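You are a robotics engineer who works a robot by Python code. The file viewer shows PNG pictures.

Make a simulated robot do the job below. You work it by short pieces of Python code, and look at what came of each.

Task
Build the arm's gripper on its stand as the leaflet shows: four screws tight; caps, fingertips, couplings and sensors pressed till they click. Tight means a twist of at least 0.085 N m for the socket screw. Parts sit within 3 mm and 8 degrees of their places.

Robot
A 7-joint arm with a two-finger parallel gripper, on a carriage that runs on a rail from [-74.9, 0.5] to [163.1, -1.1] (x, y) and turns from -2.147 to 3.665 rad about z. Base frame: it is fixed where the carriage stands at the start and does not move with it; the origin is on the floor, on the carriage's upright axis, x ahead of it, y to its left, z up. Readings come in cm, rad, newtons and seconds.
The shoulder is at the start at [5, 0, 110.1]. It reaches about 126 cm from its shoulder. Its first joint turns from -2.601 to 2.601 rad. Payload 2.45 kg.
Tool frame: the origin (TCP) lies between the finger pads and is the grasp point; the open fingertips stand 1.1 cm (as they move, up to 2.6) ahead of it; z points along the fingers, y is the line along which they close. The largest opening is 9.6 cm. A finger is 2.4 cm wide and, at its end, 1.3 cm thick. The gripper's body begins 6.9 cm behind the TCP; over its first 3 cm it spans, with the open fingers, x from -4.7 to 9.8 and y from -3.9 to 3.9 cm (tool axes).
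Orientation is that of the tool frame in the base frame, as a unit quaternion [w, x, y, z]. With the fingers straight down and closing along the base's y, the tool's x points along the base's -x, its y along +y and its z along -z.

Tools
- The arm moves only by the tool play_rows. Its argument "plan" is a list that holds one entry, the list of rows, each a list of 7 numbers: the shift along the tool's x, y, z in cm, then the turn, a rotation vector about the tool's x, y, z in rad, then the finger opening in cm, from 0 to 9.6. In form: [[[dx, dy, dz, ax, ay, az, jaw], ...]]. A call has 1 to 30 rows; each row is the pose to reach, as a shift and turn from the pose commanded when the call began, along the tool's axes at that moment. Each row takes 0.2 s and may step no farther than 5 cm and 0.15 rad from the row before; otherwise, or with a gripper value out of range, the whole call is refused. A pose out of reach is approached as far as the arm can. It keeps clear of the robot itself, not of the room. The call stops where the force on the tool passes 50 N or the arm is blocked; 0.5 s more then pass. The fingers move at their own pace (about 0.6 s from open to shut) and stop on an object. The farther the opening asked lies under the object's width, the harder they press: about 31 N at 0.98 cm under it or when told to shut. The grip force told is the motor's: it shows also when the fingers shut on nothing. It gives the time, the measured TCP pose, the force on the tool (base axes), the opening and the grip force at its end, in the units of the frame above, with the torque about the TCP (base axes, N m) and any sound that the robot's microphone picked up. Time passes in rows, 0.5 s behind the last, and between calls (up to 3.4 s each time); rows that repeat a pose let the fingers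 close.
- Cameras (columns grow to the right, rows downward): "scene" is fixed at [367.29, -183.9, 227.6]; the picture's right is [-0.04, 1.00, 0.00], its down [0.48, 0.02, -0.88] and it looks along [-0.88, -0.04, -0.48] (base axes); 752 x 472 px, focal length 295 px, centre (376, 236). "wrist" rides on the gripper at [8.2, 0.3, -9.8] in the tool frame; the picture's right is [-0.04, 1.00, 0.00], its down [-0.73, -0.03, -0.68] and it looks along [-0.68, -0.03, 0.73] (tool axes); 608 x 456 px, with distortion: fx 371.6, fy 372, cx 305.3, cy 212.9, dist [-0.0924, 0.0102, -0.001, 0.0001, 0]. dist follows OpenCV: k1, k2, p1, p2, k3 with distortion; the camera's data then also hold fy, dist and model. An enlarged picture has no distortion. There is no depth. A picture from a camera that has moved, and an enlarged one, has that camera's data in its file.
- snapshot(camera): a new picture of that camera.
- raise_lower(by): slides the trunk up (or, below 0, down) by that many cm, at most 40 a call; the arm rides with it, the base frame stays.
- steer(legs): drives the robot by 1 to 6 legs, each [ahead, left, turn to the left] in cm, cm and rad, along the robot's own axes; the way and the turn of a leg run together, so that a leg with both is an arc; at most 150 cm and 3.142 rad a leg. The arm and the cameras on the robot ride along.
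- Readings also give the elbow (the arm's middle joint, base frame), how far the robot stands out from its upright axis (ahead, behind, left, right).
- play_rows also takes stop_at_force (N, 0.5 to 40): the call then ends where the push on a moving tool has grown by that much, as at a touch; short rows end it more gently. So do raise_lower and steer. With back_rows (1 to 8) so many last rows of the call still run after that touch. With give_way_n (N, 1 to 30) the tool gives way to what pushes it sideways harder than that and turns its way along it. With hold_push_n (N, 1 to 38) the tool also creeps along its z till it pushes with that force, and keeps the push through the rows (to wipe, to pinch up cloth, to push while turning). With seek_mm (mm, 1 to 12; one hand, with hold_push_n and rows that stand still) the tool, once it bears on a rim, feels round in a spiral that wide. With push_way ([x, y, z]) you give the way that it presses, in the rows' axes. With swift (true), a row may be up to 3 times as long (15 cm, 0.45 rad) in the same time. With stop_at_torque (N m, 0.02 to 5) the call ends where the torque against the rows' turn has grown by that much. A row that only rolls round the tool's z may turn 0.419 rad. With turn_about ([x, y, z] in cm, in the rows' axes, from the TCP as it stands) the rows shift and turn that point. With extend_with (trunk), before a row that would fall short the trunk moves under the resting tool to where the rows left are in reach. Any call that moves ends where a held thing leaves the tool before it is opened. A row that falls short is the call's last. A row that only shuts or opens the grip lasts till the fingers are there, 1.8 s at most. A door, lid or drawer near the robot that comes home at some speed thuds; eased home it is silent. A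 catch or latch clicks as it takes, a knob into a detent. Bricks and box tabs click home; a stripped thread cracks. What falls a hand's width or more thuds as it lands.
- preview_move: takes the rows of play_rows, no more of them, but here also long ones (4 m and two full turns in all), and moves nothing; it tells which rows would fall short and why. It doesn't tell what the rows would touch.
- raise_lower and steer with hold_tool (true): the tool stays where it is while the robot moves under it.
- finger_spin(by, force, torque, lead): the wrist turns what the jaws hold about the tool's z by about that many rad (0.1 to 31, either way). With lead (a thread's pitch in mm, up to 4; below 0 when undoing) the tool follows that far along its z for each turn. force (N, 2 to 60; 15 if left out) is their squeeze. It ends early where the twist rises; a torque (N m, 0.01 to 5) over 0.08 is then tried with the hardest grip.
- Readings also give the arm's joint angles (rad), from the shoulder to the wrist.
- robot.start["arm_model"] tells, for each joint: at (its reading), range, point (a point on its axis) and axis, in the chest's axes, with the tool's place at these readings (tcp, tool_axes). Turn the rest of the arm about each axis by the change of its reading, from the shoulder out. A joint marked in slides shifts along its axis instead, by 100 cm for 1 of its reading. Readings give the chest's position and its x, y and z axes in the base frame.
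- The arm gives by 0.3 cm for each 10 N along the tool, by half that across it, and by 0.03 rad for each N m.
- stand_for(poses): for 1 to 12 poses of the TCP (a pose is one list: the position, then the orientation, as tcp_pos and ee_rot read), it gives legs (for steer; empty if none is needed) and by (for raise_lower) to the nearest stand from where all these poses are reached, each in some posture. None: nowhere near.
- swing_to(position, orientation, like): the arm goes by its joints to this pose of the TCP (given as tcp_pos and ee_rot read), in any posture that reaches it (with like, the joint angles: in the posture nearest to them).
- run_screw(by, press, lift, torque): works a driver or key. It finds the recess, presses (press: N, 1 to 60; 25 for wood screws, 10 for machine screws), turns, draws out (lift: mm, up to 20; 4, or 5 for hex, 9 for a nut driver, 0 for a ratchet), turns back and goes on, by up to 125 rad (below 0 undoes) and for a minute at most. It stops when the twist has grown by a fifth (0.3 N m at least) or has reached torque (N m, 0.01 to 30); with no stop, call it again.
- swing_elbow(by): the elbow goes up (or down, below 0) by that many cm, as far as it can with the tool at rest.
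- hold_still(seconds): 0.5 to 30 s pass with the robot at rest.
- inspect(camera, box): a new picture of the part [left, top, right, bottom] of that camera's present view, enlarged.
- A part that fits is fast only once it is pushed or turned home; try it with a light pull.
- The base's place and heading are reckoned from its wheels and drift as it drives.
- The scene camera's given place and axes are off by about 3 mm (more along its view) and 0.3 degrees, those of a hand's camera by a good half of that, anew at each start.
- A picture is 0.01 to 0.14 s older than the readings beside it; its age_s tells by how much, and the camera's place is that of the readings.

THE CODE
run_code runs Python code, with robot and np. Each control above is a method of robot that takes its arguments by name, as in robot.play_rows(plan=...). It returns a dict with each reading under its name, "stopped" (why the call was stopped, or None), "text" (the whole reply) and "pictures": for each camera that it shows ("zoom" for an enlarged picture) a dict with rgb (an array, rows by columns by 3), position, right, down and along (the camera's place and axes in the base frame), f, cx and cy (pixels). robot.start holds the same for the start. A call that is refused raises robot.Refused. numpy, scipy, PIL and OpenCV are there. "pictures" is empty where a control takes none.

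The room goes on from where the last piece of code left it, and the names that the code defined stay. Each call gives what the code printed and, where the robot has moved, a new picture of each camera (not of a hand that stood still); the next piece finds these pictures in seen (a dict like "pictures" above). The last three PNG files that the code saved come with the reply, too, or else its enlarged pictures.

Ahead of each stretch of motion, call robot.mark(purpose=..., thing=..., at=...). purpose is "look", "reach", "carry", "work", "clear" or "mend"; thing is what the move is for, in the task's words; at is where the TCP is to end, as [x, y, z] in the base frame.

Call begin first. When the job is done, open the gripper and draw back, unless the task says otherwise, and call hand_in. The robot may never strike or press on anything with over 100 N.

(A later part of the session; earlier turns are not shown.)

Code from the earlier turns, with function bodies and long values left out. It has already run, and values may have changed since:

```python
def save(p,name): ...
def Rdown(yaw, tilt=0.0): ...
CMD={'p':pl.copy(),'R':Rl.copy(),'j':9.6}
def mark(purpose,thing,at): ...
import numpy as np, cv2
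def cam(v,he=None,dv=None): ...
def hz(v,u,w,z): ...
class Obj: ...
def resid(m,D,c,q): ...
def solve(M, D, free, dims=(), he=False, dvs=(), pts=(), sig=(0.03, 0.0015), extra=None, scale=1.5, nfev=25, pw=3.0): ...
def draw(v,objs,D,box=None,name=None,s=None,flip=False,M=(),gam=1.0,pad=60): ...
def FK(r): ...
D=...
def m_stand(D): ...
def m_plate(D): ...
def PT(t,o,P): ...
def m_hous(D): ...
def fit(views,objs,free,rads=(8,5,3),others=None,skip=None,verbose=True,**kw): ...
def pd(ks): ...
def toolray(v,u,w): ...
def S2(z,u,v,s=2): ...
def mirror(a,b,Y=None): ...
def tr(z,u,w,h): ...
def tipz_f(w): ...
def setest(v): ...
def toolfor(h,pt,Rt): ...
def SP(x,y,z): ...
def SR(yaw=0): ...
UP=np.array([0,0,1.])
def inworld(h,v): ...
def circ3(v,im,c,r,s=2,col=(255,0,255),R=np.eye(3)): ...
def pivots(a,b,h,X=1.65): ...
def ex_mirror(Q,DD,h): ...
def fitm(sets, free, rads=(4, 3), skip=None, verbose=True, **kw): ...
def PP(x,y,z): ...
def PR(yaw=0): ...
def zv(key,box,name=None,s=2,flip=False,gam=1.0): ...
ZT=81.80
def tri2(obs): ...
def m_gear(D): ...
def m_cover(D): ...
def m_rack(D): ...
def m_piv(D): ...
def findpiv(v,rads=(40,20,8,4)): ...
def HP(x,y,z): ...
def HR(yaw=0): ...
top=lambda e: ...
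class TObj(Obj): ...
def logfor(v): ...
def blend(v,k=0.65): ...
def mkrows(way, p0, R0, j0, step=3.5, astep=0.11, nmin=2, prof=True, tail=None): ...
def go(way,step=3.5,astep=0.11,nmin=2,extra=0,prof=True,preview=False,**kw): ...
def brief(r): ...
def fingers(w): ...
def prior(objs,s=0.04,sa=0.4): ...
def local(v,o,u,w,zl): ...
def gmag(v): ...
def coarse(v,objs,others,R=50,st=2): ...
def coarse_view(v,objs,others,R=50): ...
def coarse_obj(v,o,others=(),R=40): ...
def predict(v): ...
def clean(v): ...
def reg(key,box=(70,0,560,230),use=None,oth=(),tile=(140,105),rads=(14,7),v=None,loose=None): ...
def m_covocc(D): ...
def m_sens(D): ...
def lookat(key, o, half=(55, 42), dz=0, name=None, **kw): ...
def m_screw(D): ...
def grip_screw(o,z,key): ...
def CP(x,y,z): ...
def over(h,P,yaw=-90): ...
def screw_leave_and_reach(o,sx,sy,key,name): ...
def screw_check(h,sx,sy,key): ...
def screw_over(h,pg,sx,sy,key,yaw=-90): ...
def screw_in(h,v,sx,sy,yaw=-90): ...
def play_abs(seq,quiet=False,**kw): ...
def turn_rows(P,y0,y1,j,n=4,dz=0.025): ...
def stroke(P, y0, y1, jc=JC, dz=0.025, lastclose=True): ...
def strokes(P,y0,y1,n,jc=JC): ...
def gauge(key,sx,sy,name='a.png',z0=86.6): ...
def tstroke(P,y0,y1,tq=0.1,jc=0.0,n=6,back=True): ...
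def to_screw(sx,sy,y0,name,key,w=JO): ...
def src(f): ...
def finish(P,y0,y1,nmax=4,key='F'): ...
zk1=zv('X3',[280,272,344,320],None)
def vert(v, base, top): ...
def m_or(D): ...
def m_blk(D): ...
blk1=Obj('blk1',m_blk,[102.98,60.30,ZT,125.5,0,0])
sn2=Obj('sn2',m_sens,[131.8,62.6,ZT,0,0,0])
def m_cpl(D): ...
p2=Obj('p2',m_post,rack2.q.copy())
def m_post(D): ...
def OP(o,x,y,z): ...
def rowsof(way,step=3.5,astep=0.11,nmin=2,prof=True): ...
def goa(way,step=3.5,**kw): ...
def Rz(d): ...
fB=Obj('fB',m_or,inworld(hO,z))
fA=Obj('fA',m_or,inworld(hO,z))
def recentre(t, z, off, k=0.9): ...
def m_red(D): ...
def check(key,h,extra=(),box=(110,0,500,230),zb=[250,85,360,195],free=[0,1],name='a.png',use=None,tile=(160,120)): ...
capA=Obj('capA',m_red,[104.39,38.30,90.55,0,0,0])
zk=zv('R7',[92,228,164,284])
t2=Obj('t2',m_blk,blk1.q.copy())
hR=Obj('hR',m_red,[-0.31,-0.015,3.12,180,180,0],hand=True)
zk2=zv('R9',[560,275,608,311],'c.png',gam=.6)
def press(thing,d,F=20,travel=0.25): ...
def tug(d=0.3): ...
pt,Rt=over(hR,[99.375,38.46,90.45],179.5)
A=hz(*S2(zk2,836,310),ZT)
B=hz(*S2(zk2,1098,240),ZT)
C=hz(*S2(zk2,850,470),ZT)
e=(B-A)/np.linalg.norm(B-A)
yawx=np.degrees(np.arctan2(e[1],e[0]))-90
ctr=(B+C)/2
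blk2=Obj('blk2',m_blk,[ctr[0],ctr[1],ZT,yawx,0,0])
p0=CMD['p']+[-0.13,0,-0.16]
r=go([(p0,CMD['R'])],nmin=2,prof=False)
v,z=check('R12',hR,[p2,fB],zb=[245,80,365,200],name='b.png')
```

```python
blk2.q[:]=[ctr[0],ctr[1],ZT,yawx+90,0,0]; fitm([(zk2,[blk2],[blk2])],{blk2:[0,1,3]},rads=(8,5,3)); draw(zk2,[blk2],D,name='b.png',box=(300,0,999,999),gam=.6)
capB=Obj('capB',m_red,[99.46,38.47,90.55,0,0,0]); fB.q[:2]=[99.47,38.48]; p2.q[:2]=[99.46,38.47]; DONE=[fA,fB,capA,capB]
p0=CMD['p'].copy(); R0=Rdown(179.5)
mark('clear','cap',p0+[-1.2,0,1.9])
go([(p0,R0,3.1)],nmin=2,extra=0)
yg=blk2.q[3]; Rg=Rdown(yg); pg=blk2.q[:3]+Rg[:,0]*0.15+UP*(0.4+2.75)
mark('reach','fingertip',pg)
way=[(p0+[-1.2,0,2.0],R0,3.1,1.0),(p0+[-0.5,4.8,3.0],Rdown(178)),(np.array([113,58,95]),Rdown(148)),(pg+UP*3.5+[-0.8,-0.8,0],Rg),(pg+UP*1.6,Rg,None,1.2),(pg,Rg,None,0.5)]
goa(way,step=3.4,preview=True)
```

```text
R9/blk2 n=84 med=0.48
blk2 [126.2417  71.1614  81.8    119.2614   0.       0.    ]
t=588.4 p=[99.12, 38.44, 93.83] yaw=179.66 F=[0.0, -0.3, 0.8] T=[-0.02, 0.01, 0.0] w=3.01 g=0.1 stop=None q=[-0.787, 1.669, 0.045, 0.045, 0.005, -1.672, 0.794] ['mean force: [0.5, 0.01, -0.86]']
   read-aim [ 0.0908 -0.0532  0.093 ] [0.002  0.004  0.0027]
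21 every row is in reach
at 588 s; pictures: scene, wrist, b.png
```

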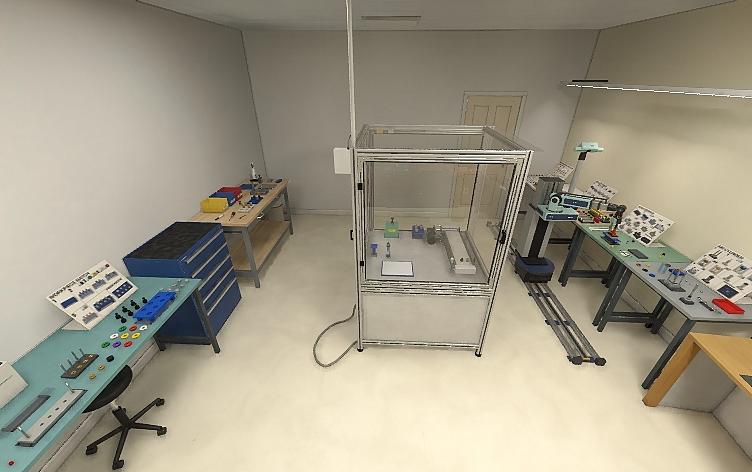

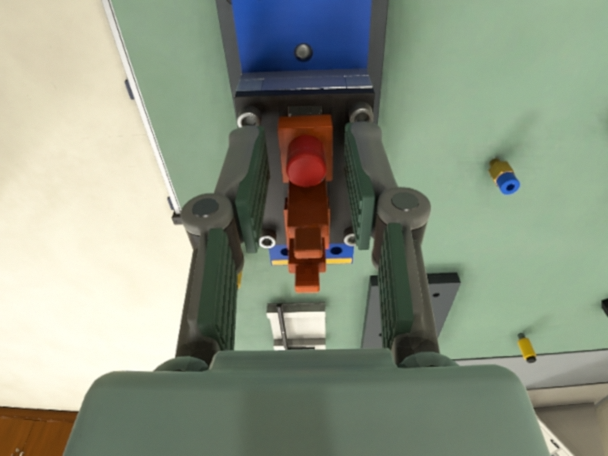

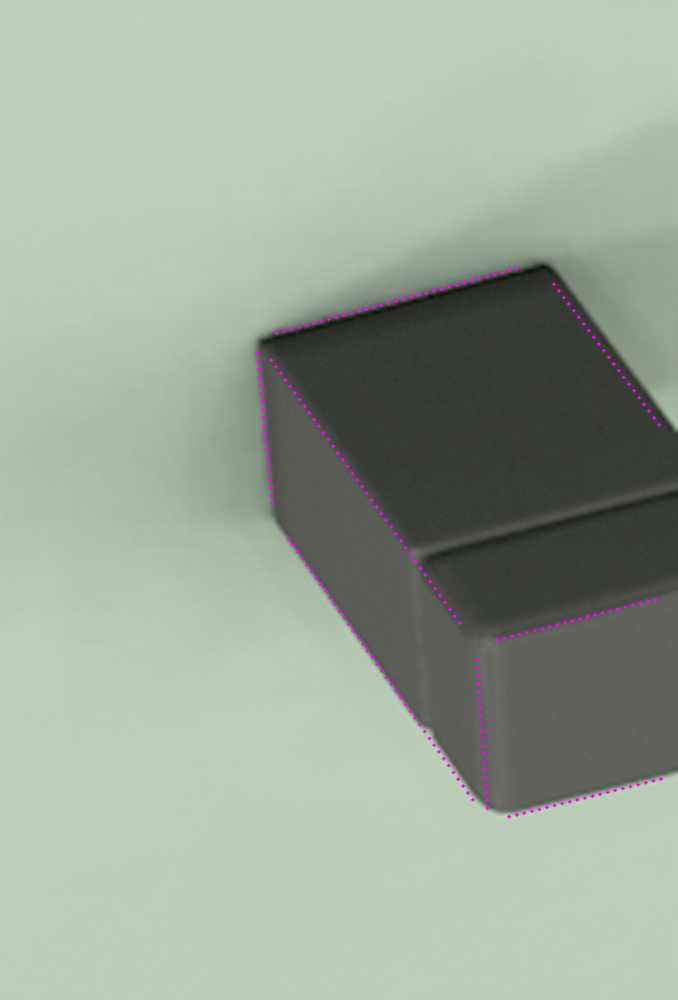

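```python
way=[(p0+[-1.2,0,2.0],R0,3.1,1.0),(p0+[-0.5,4.8,3.0],Rdown(178)),(np.array([116,55.5,96]),Rdown(150)),(np.array([125.3,67.5,91]),Rdown(yg+4)),(pg+UP*3.0,Rg,None,2.0),(pg+UP*2.0,Rg,None,0.6)]
r=goa(way,step=3.4)
z=lookat('K1',blk2,half=(50,38),dz=0.8)
t=Obj('t',m_blk,blk2.q.copy()); print(coarse_obj(z,t,R=110)); fitm([(z,[t],[t])],{t:[0,1,3]},rads=(8,5,3))
draw(z,[t],D,name='a.png',box=(0,0,999,999),gam=.5); c=cam(z); print('in tool',c[3].T@(t.q[:3]-c[2]), c[2],CMD['p'])
```

```text
t=592.6 p=[126.13, 71.1, 86.9] yaw=119.23 F=[0.1, 0.8, 0.4] T=[-0.03, -0.02, 0.01] w=3.01 g=0.2 stop=None q=[-0.827, 1.555, 0.255, 0.255, 0.007, -1.557, 1.887] []
   read-aim [-0.0384 -0.1923 -0.05  ] [ 0.003   0.0052 -0.0005]
(np.float64(2.1304732341438766), 14, -6)
  K1/t n=113 med=0.67
t [126.3032  71.2576  81.8    118.6055   0.       0.    ]
in tool [-0.0989  0.1611  5.0829] [126.1506  71.263   86.8841] [126.1684  71.2923  86.95  ]
at 593 s; pictures: scene, wrist, a.png
```

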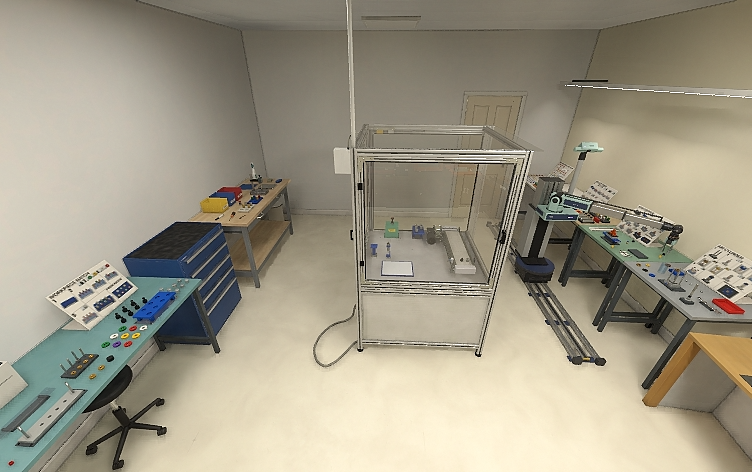

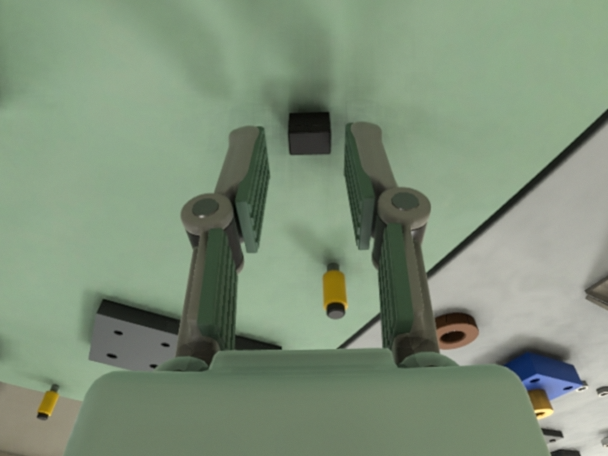

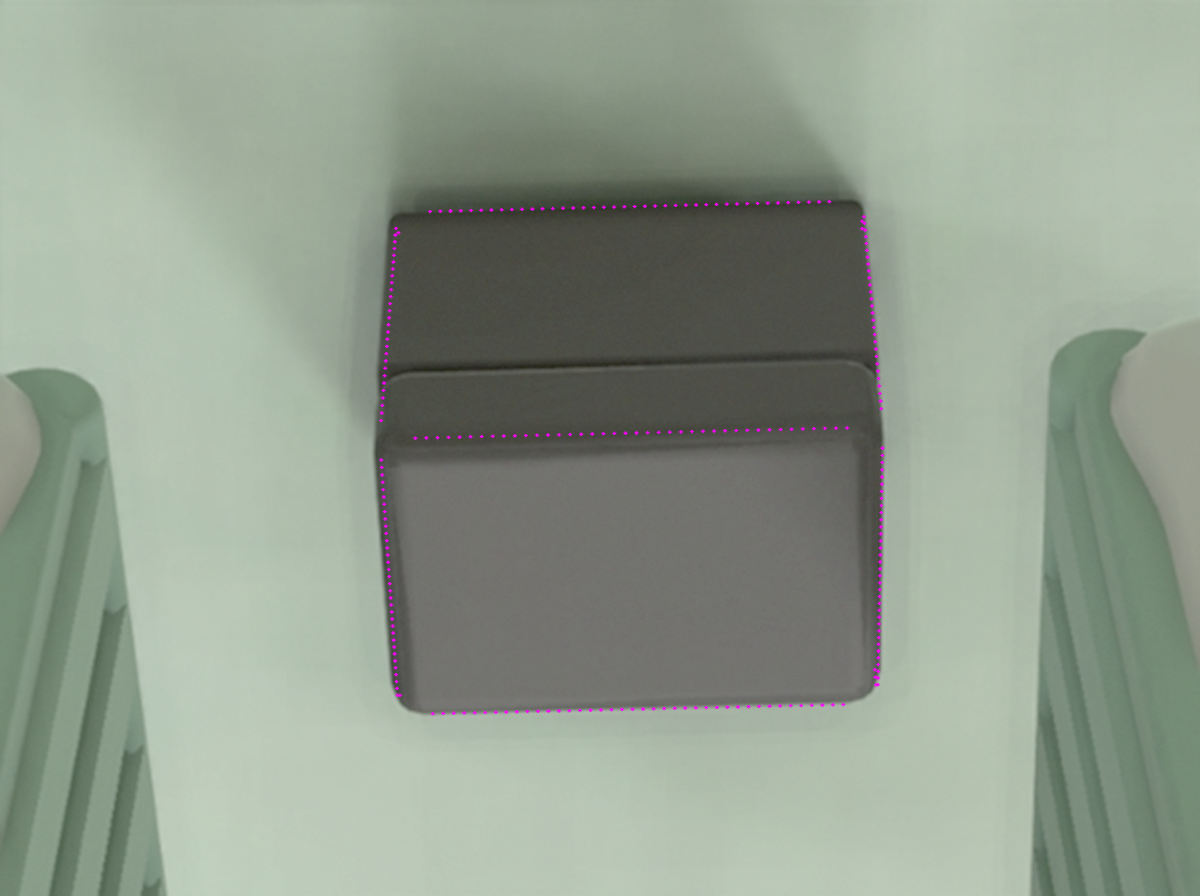

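```python
D.update(kx=0.59,ky=0.89,kz=1.66,kz1=1.17,kd=0.03)
def m_blk(D): return [('box',-D['kx'],D['kx'],-D['ky'],D['ky'],0,D['kz1']),('box',-D['kx']+D['kd'],D['kx']-D['kd'],-D['ky']+D['kd'],D['ky']-D['kd'],D['kz1']+0.05,D['kz'])]
for o in (blk1,blk2,t,t2): o.model=m_blk
kd=['kx','ky','kz','kz1','kd']; D0=dict(D)
fitm([(z,[t],[t]),(zk1,[blk1],[blk1]),(zk,[t2],[t2])],{t:[0,1,3],blk1:[0,1,3],t2:[0,1,3]},rads=(4,3),dims=kd,extra=lambda Q,DD,h:np.array([(DD[k]-D0[k])/0.02 for k in kd])); print({k:round(float(D[k]),3) for k in kd})
draw(z,[t],D,name='a.png',box=(100,50,520,420),gam=.5)
zs=zv('K1',[295,255,385,323]); t3=Obj('t3',m_sens,sn2.q.copy()); print(coarse_obj(zs,t3,R=80)); fitm([(zs,[t3],[t3])],{t3:[0,1]},rads=(6,4,3)); sn2.q[:]=t3.q
blk2.q[:]=t.q; blend(z,0.85)
yg=blk2.q[3]; Rg=Rdown(yg); pg=blk2.q[:3]+Rg[:,0]*0.15+UP*(0.38+2.75)
r=go([(pg+UP*1.3,Rg,3.1,0.35),(pg,Rg,3.1,0.5)],prof=False,stop_at_force=4)
if r['stopped'] is None:
    r=go([(pg,Rg,0.6)],nmin=2,extra=1)
    z=zv('K2',[255,115,355,195]); predict(z)
    hK=Obj('hK',m_blk,[-0.15,-0.015,3.12,180,180,0],hand=True)
    print(coarse_obj(z,hK,R=40)); fitm([(z,[hK],[hK])],{hK:[0,1,3]},rads=(6,4,3)); draw(z,[hK],D,name='b.png',box=(0,0,999,999),gam=.5)
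    h2=Obj('h2',m_blk,hK.q.copy(),hand=True); M,sd=fitm([(z,[h2],[h2])],{h2:[0,1,2,3]},rads=(3,3)); print(sd); print(inworld(hK,z))
```

```text
K1/t n=194 med=0.74; X3/blk1 n=174 med=0.35; R7/t2 n=270 med=0.31
t [126.3138  71.2576  81.8    119.2254   0.       0.    ]
blk1 [102.984   60.2913  81.8    126.1296   0.       0.    ]
t2 [102.8975  60.1948  81.8    126.3512   0.       0.    ]
{'kx': 0.581, 'ky': 0.886, 'kz': 1.66, 'kz1': 1.152, 'kd': 0.016}
(np.float64(2.6197575644470543), -10, 0)
  K1/t3 n=162 med=0.50
t3 [132.1677  63.099   81.8      0.       0.       0.    ]
est-cmd [-0.0178 -0.0293 -0.0659] [0.0004 0.0071 0.0001]
t=594.1 p=[126.38, 71.38, 85.09] yaw=119.23 F=[0.1, -0.4, 0.2] T=[-0.01, -0.03, 0.0] w=3.01 g=0.1 stop=None q=[-0.829, 1.536, 0.257, 0.257, 0.0, -1.531, 1.887] []
   read-aim [ 0.1394 -0.0085  0.16  ] [ 0.0042 -0.0048  0.0001]
t=595.2 p=[126.29, 71.29, 85.04] yaw=119.23 F=[-0.3, 0.0, 0.2] T=[-0.01, -0.01, 0.0] w=1.8 g=30.7 stop=None q=[-0.829, 1.536, 0.257, 0.257, 0.0, -1.529, 1.887] ['mean force: [0.18, -0.13, 0.05]']
   read-aim [ 0.0494 -0.0985  0.11  ] [ 0.0042 -0.0048  0.0001]
(np.float64(2.0651078491746833), 4, 10)
  K2/hK n=156 med=0.56
hK [ -0.2363   0.0013   3.12   179.4956 180.       0.    ]
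  K2/h2 n=162 med=0.60
h2 [ -0.2487   0.0006   3.1383 179.6098 180.       0.    ]
[0.0255 0.0059 0.0363 0.3299]
[126.3833  71.2689  81.8421 -60.1413   0.2486   0.096 ]
at 595 s; pictures: scene, wrist, a.png, b.png
```

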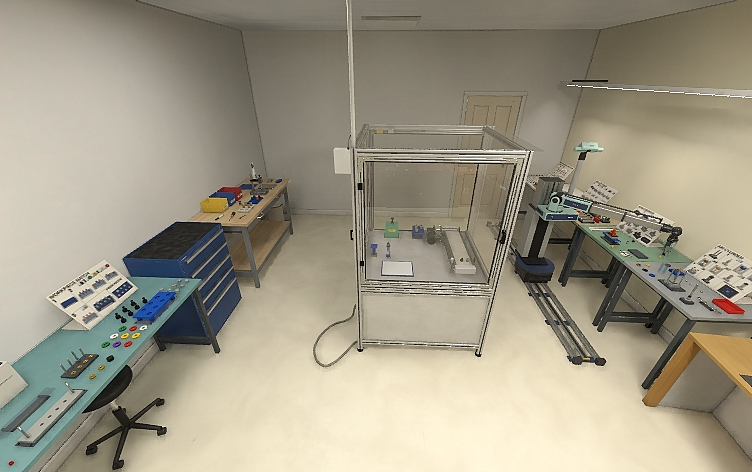

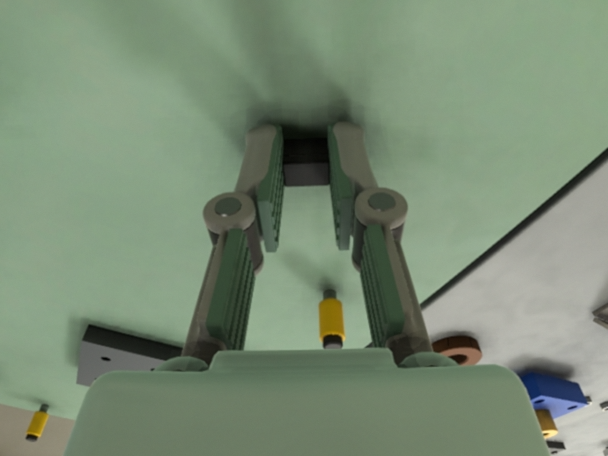

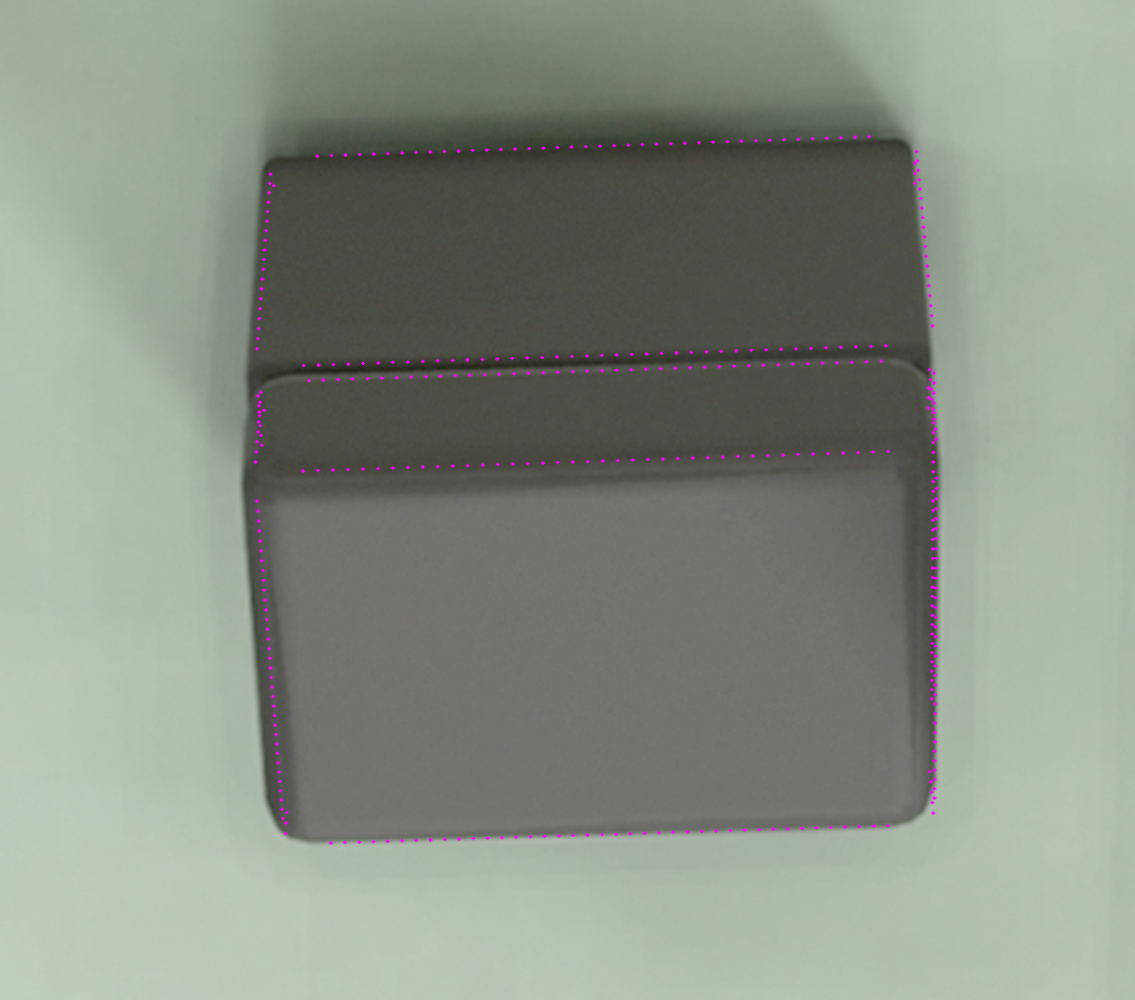

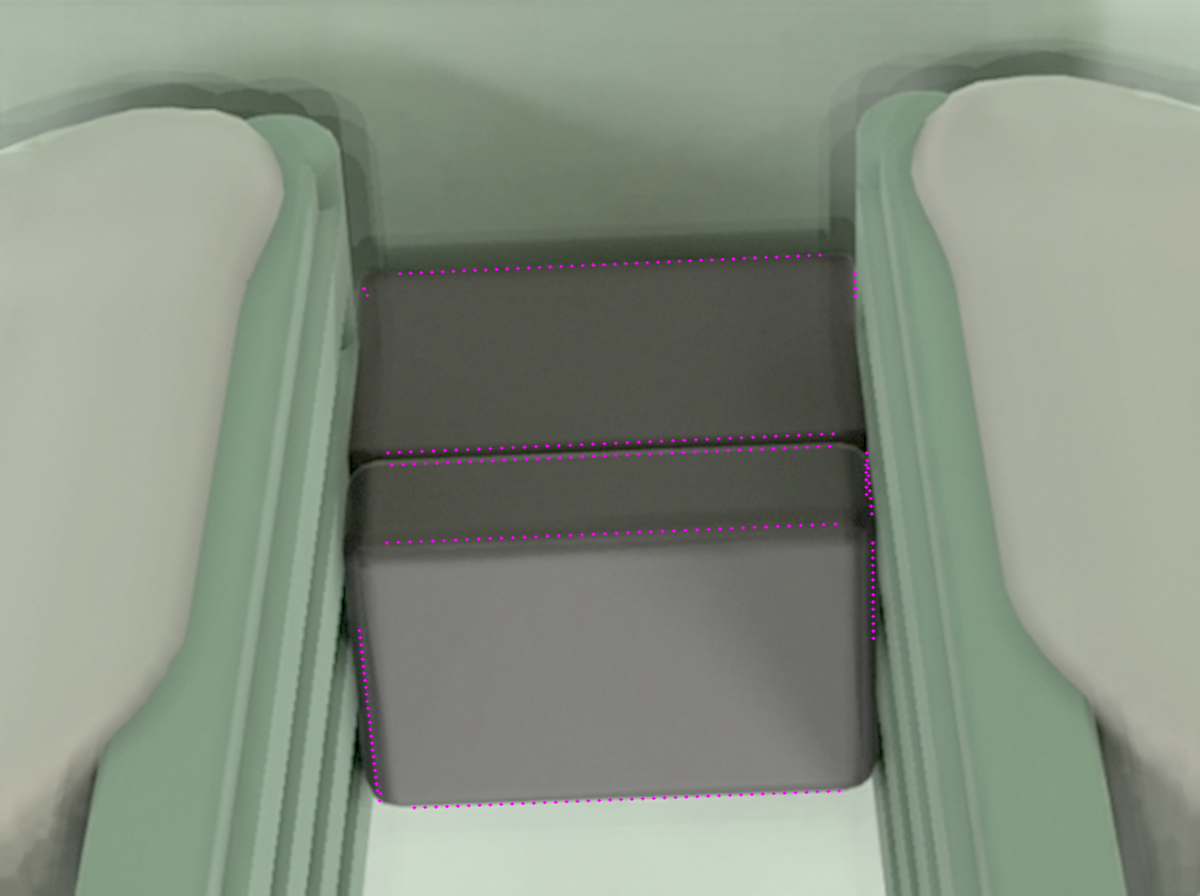

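```python
hK.q[:]=[-0.245,-0.013,3.14,180,180,0]
def tenon(f): return OP(f,(D['otx0']+D['otx1'])/2,0,D['otz'])
TB=tenon(fB)+[0.15,0,0]; print(TB)
pt,Rt=over(hK,[TB[0],TB[1],93.83],179.5)
mark('carry','fingertip',pt)
r=goa([(pg+UP*2.5+[0,-0.3,0],Rg,None,1.8),(np.array([124.5,66,92]),Rdown(yg+6)),(np.array([115,54,98.5]),Rdown(150)),(pt+[2.0,2.8,3.2],Rdown(178)),(pt+[0.1,0.2,2.6],Rt,None,1.2),(pt+[0,0,1.7],Rt,None,0.35)],step=3.4)
def m_up(D): return m_or(D)[2:]
v,z=check('K3',hK,[fB,capB],zb=[245,70,365,200],free=[0])
zq=zv('K3',[272,95,342,165]); save((255*(cv2.resize(zq['rgb'],None,fx=2,fy=2,interpolation=cv2.INTER_CUBIC)/255.)**.6).astype(np.uint8),'b.png')
```

```text
[100.9857  38.4728  94.8601]
t=599.3 p=[100.82, 38.35, 98.74] yaw=179.20 F=[-0.7, -0.5, -0.2] T=[-0.02, 0.01, 0.0] w=1.8 g=31.1 stop=None q=[-0.768, 1.752, 0.054, 0.054, 0.002, -1.745, 0.778] []
   read-aim [ 0.0792 -0.138   0.07  ] [ 0.006  -0.004  -0.0053]
K3 6 tiles (926, 1590, 3) 7.3 s
  coarse (np.float64(2.016878596569721), -6, 4)
  K3/plate n=27 med=1.70; K3/hous n=160 med=0.56; K3/stand n=52 med=0.65; K3/cover n=175 med=0.53
  dv [-0.0993  0.1033  0.0148  0.0012 -0.0026  0.0006] tcp [100.6904  38.5941  98.7002] vis-read [-0.1296  0.2441 -0.0398]
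  K3/hK n=99 med=0.51
hK [ -0.2517  -0.013    3.14   180.     180.       0.    ]
part in world [100.9643  38.593   95.562   -0.6195   0.271   -0.4047]
at 599 s; pictures: scene, wrist, a.png, b.png
```

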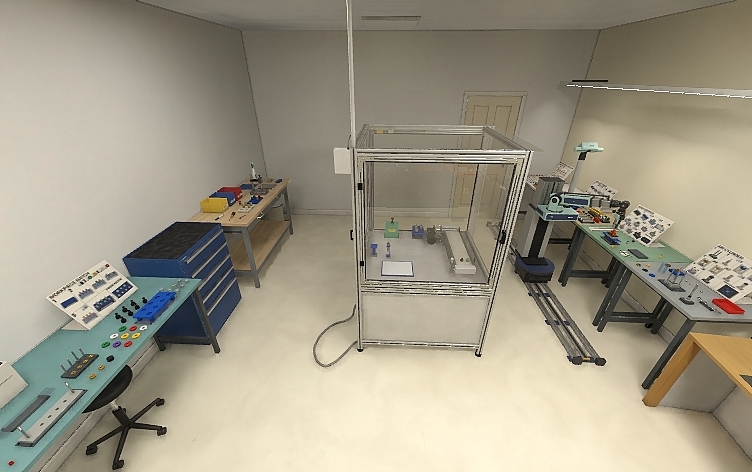

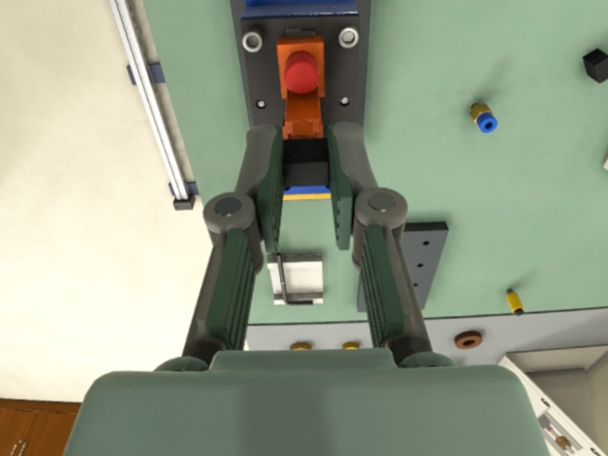

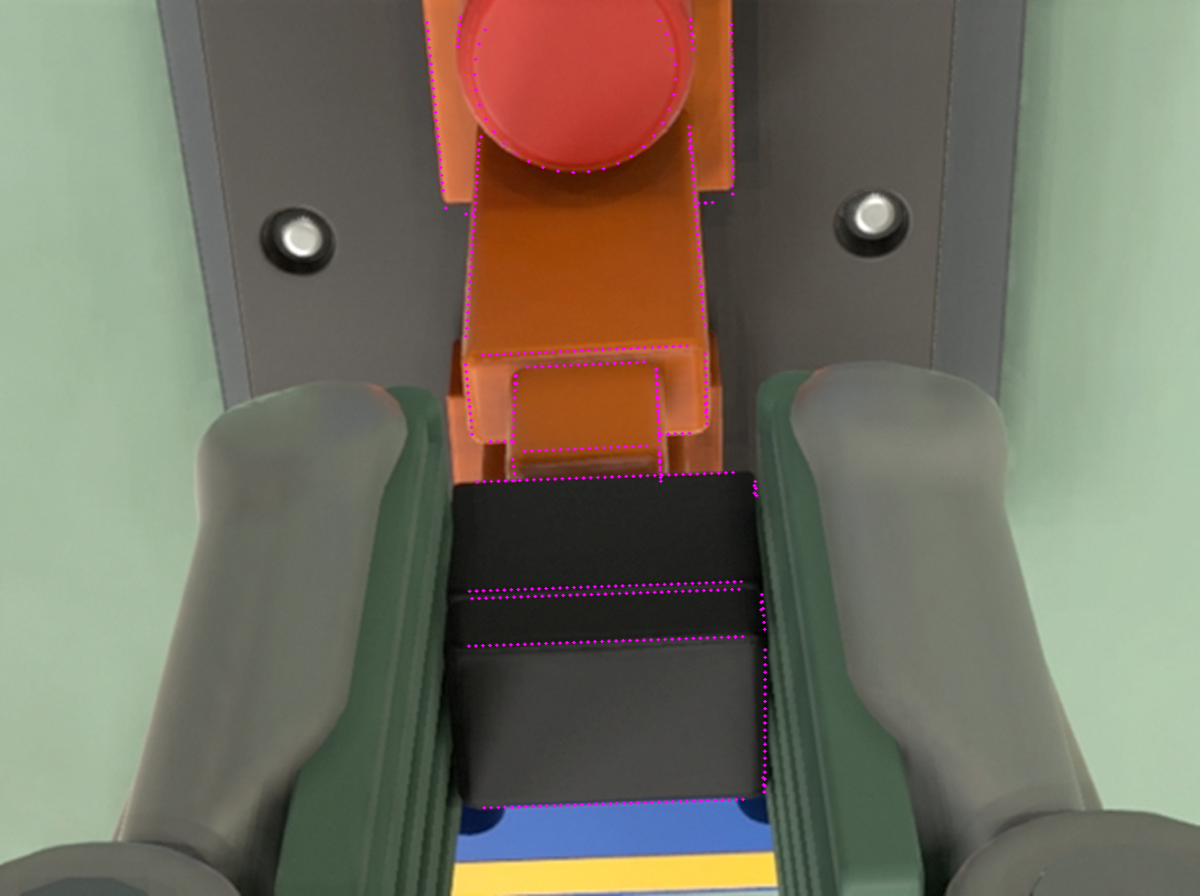

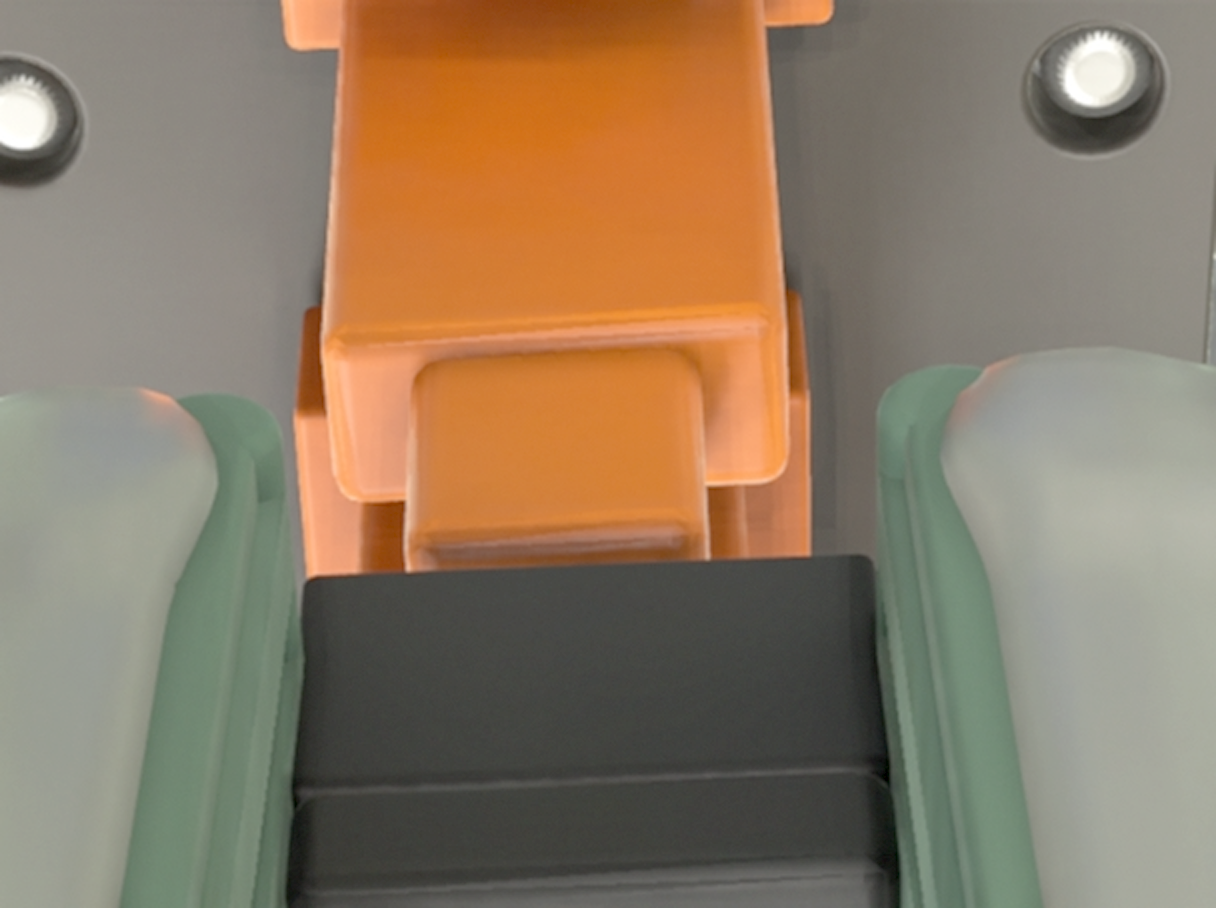

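```python
D['oty']=0.48
zf=zv('K3',[240,30,365,150]); 
M,sd=fitm([(zf,[fB,capB],[fB,capB,hK]),(zq,[fB],[fB,capB,hK])],{fB:[0,1,3,4,5],capB:[0,1]},rads=(6,4,3),extra=lambda Q,DD,h:np.array([Q[fB][4]/1.0,Q[fB][5]/2.0]))
draw(zf,[fB,capB],D,name='a.png',box=(0,0,999,999),gam=.7); draw(zq,[fB,hK],D,name='b.png',box=(0,0,999,999),gam=.7)
print('tenon top',tenon(fB),'base',OP(fB,1.366,0,D['ouz']),'tip',inworld(hK,z))
```

```text
K3/fB n=156 med=0.70; K3/capB n=58 med=1.16; K3/fB n=141 med=1.06
fB [99.4337 38.4634 89.5     0.0511 -0.4268  0.7196]
capB [99.4368 38.4711 90.55    0.      0.      0.    ]
tenon top [100.8665  38.5046  94.8424] base [100.8539  38.4969  93.8119] tip [100.9643  38.593   95.562   -0.6195   0.271   -0.4047]
at 599 s; pictures: a.png, b.png
```

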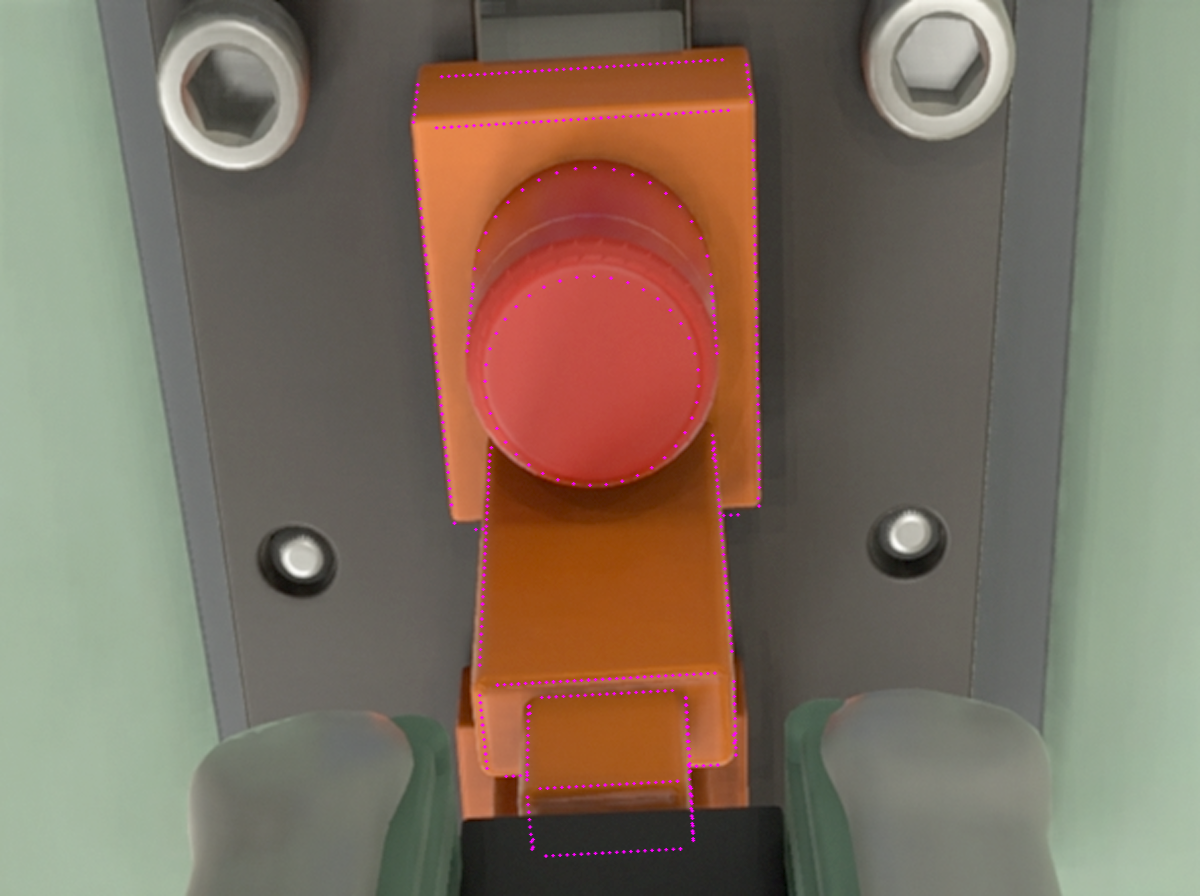

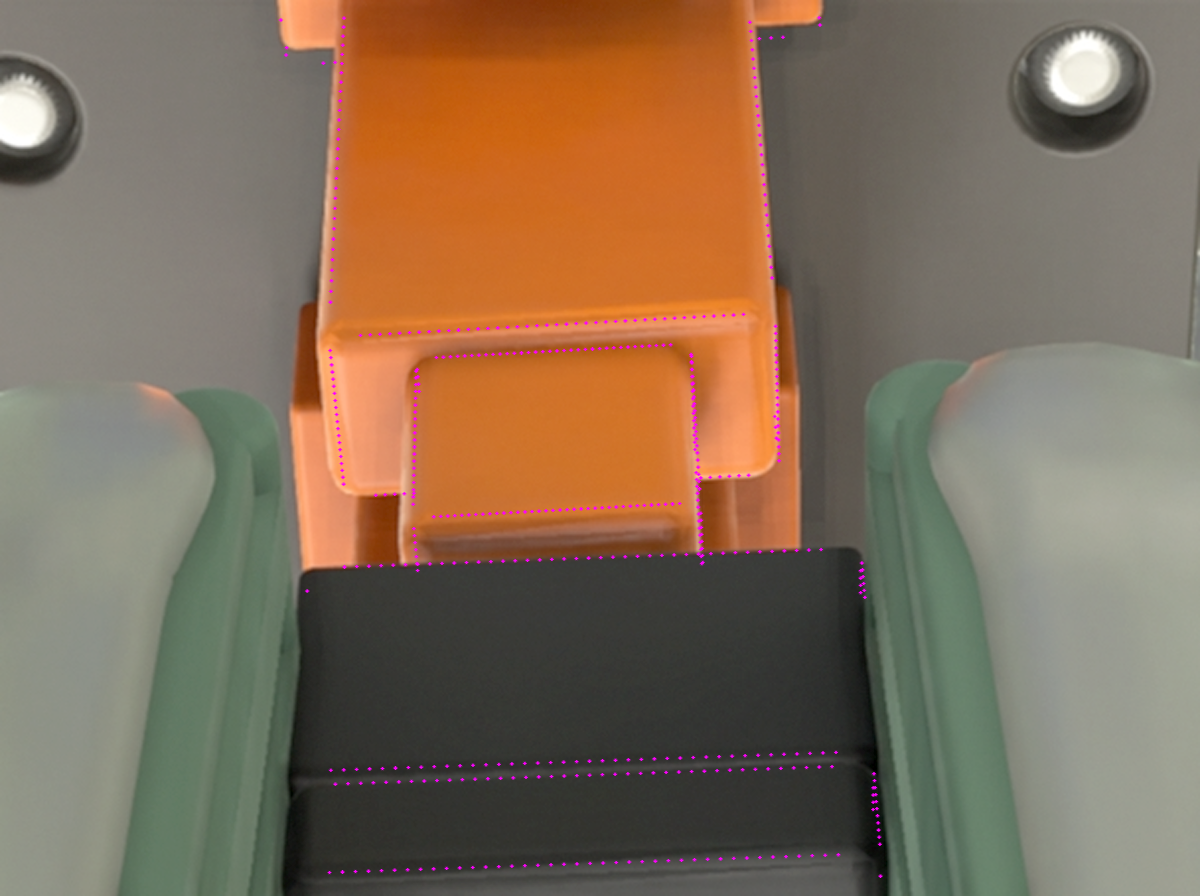

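```python
TB=np.array([100.875,38.485]); fB.q[1]-=0.015
blend(v,0.9)
pt,Rt=over(hK,[TB[0],TB[1],93.83],179.7)
r=go([(pt+UP*1.2,Rt,None,0.14)],prof=False,stop_at_force=4)
v,z=check('K4',hK,[fB,capB],zb=[255,95,355,195],free=[0])
```

```text
est-cmd [-0.0504  0.1061  0.0302] [ 0.0047 -0.0071 -0.0021]
t=600.5 p=[100.6, 38.28, 98.08] yaw=179.77 F=[0.9, 0.4, -0.5] T=[0.01, 0.0, 0.02] w=1.8 g=31.2 stop=None q=[-0.766, 1.744, 0.054, 0.054, 0.002, -1.749, 0.768] []
   read-aim [-0.0233 -0.2193 -0.09  ] [-0.004   0.004   0.0012]
K4 6 tiles (926, 1590, 3) 8.2 s
  coarse (np.float64(2.0812265031023216), 2, -4)
  K4/plate n=39 med=1.20; K4/hous n=167 med=0.81; K4/stand n=58 med=0.54; K4/cover n=170 med=0.47
  dv [-0.071   0.1948 -0.0565 -0.0001 -0.0026  0.0007] tcp [100.6274  38.3935  98.1392] vis-read [0.0274 0.1135 0.0592]
  K4/hK n=131 med=0.73
hK [ -0.2537  -0.013    3.14   180.     180.       0.    ]
part in world [100.8794  38.3684  94.9991  -0.144   -0.2084   0.0291]
at 601 s; pictures: scene, wrist, a.png
```

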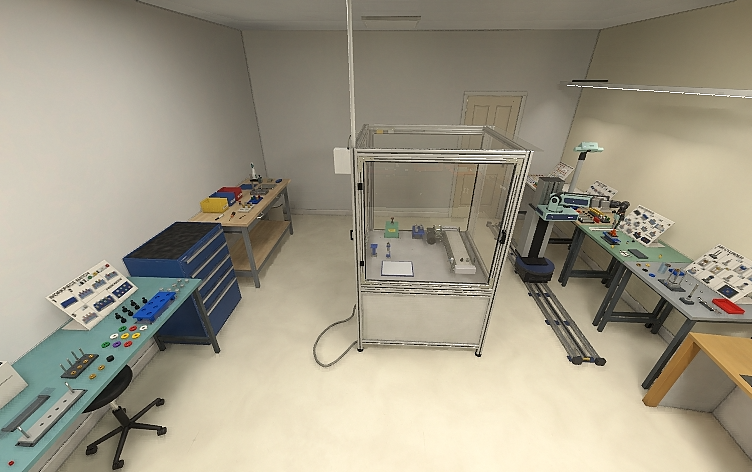

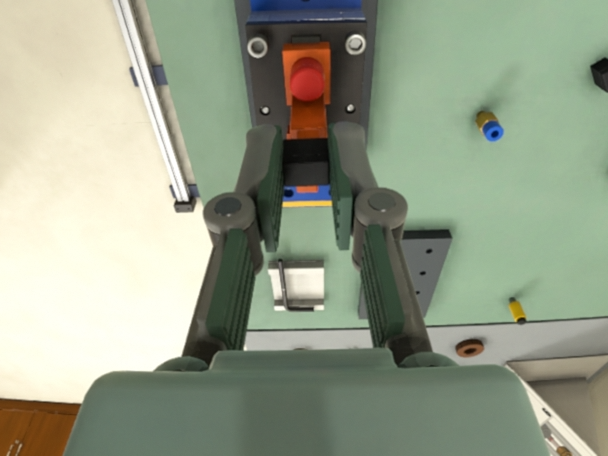

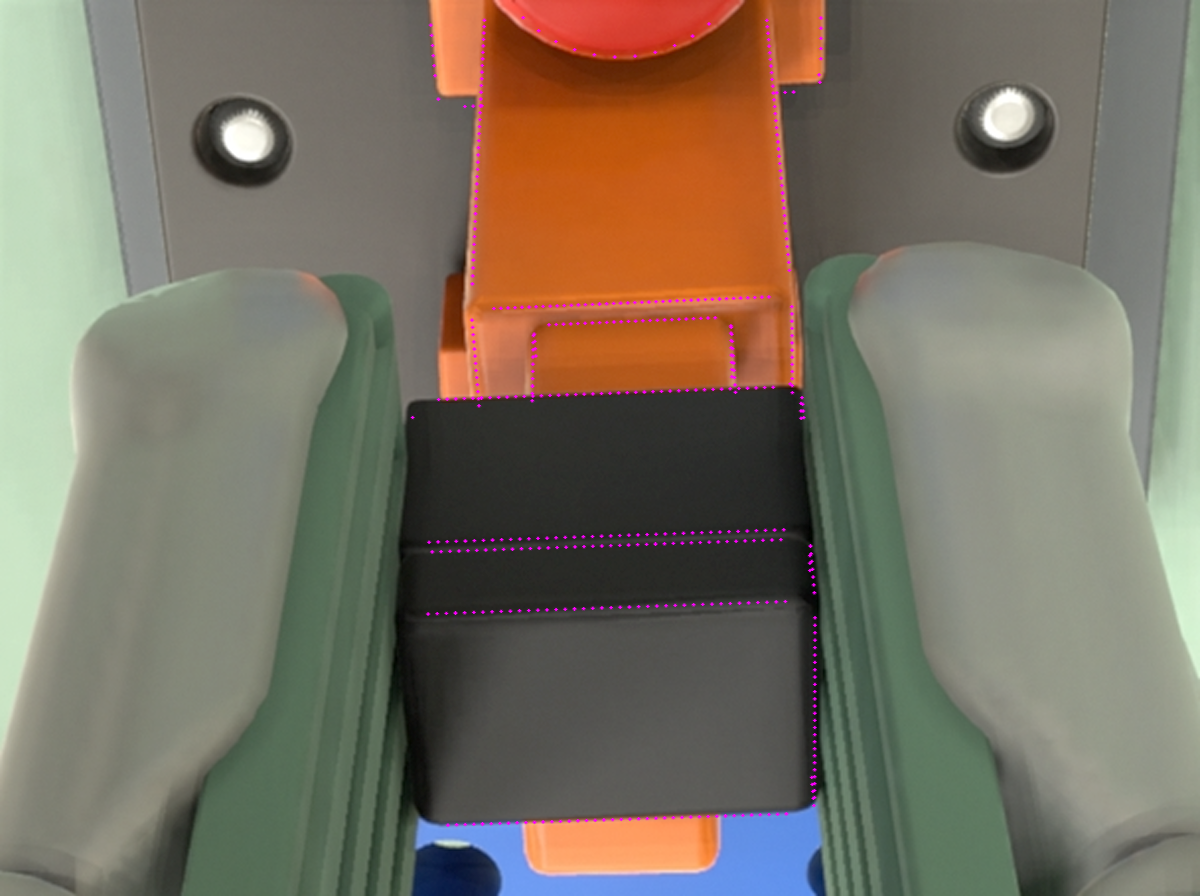

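```python
def nudge(h,z,target,dz=0.0,k=1.0,**kw):
    w=inworld(h,z); d=np.array([target[0]-w[0],target[1]-w[1],0])*k+UP*dz; print('nudge',d)
    return go([(CMD['p']+d,CMD['R'])],nmin=2,prof=False,**kw)
r=nudge(hK,z,TB,dz=-0.03)
v,z=check('K5',hK,[fB,capB],zb=[255,95,355,195],free=[0])
```

```text
nudge [-0.0044  0.1166 -0.03  ]
t=601.1 p=[100.55, 38.36, 98.13] yaw=179.77 F=[-0.2, -0.1, 0.5] T=[0.01, 0.03, 0.01] w=1.8 g=31.0 stop=None q=[-0.768, 1.744, 0.054, 0.054, 0.0, -1.749, 0.77] []
   read-aim [-0.069  -0.2559 -0.01  ] [-0.004   0.004   0.0012]
K5 6 tiles (926, 1590, 3) 8.8 s
  coarse (np.float64(2.017914229607548), 6, 4)
  K5/plate n=44 med=1.41; K5/hous n=179 med=0.94; K5/stand n=54 med=0.56; K5/cover n=170 med=0.52
  dv [-0.1897 -0.0652 -0.0736 -0.0003 -0.0025  0.0011] tcp [100.5373  38.4844  98.1309] vis-read [-0.0127  0.1244  0.0009]
  K5/hK n=131 med=0.76
hK [ -0.2551  -0.013    3.14   180.     180.       0.    ]
part in world [100.79    38.4594  94.9908  -0.1353  -0.2081   0.0426]
at 601 s; pictures: scene, wrist, a.png
```

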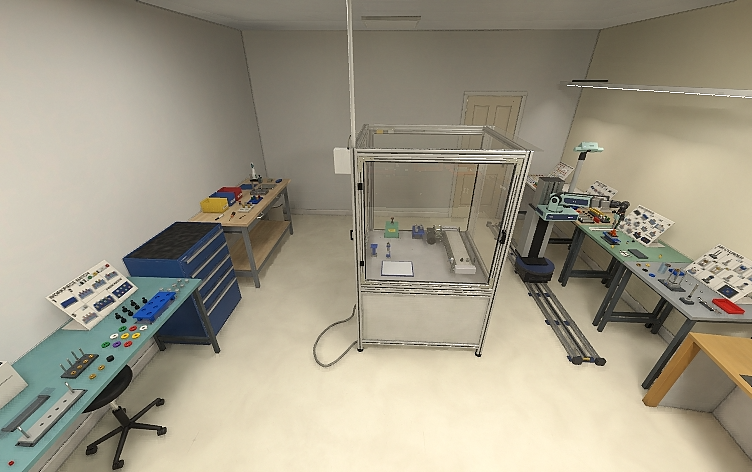

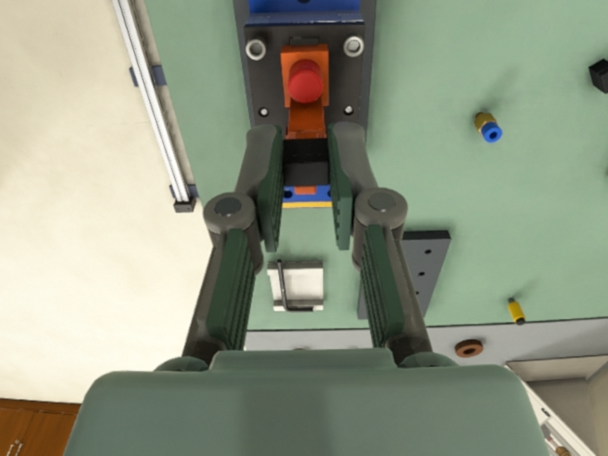

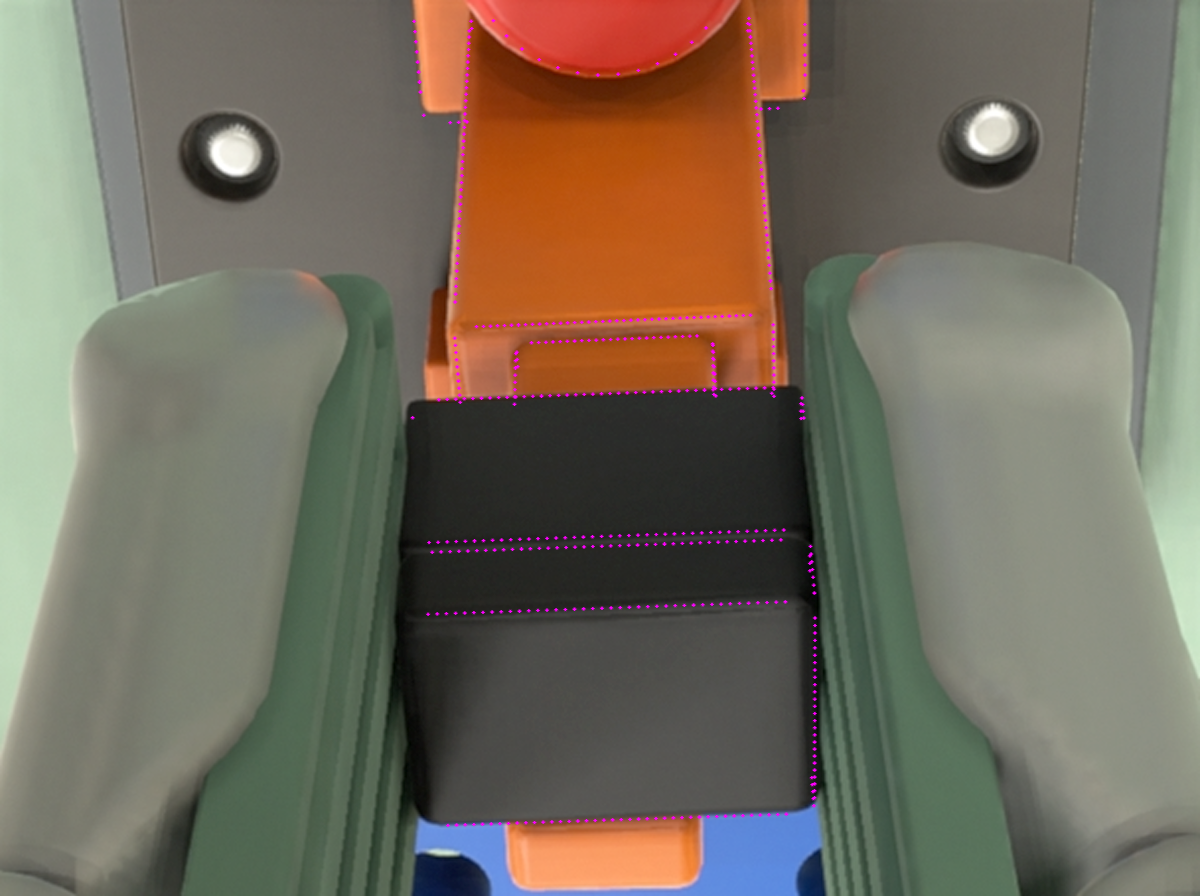

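```python
p0=CMD['p']+[0.05,0.005,0]
r=go([(p0-UP*0.08,CMD['R'],None,0.06),(p0-UP*0.5,CMD['R'],None,0.12),(p0-UP*0.85,CMD['R'],None,0.18)],prof=False,stop_at_force=4)
v,z=check('K6',hK,[fB,capB],zb=[255,95,355,195],free=[0])
```

```text
t=603.4 p=[100.59, 38.38, 97.5] yaw=179.77 F=[-0.1, -0.3, -0.5] T=[0.01, 0.01, 0.01] w=1.8 g=30.9 stop=stopped in row 8: the force on the tool changed by as much as was asked; the commanded pose now lies on the row's line, as far along as the tool got q=[-0.768, 1.731, 0.054, 0.054, 0.002, -1.738, 0.77] []
   read-aim [-0.079  -0.2409  0.21  ] [-0.004   0.004   0.0012]
K6 6 tiles (926, 1590, 3) 9.7 s
  coarse (np.float64(2.073441036596888), 2, -2)
  K6/plate n=46 med=1.30; K6/hous n=170 med=0.83; K6/stand n=57 med=0.53; K6/cover n=168 med=0.51
  dv [-0.0138  0.1201 -0.0661  0.0008 -0.003   0.0008] tcp [100.5759  38.5263  97.5229] vis-read [-0.0141  0.1463  0.0229]
  K6/hK n=131 med=0.84
hK [ -0.2548  -0.013    3.14   180.     180.       0.    ]
part in world [100.8275  38.4996  94.3828  -0.1289  -0.2395   0.0581]
at 603 s; pictures: scene, wrist, a.png
```

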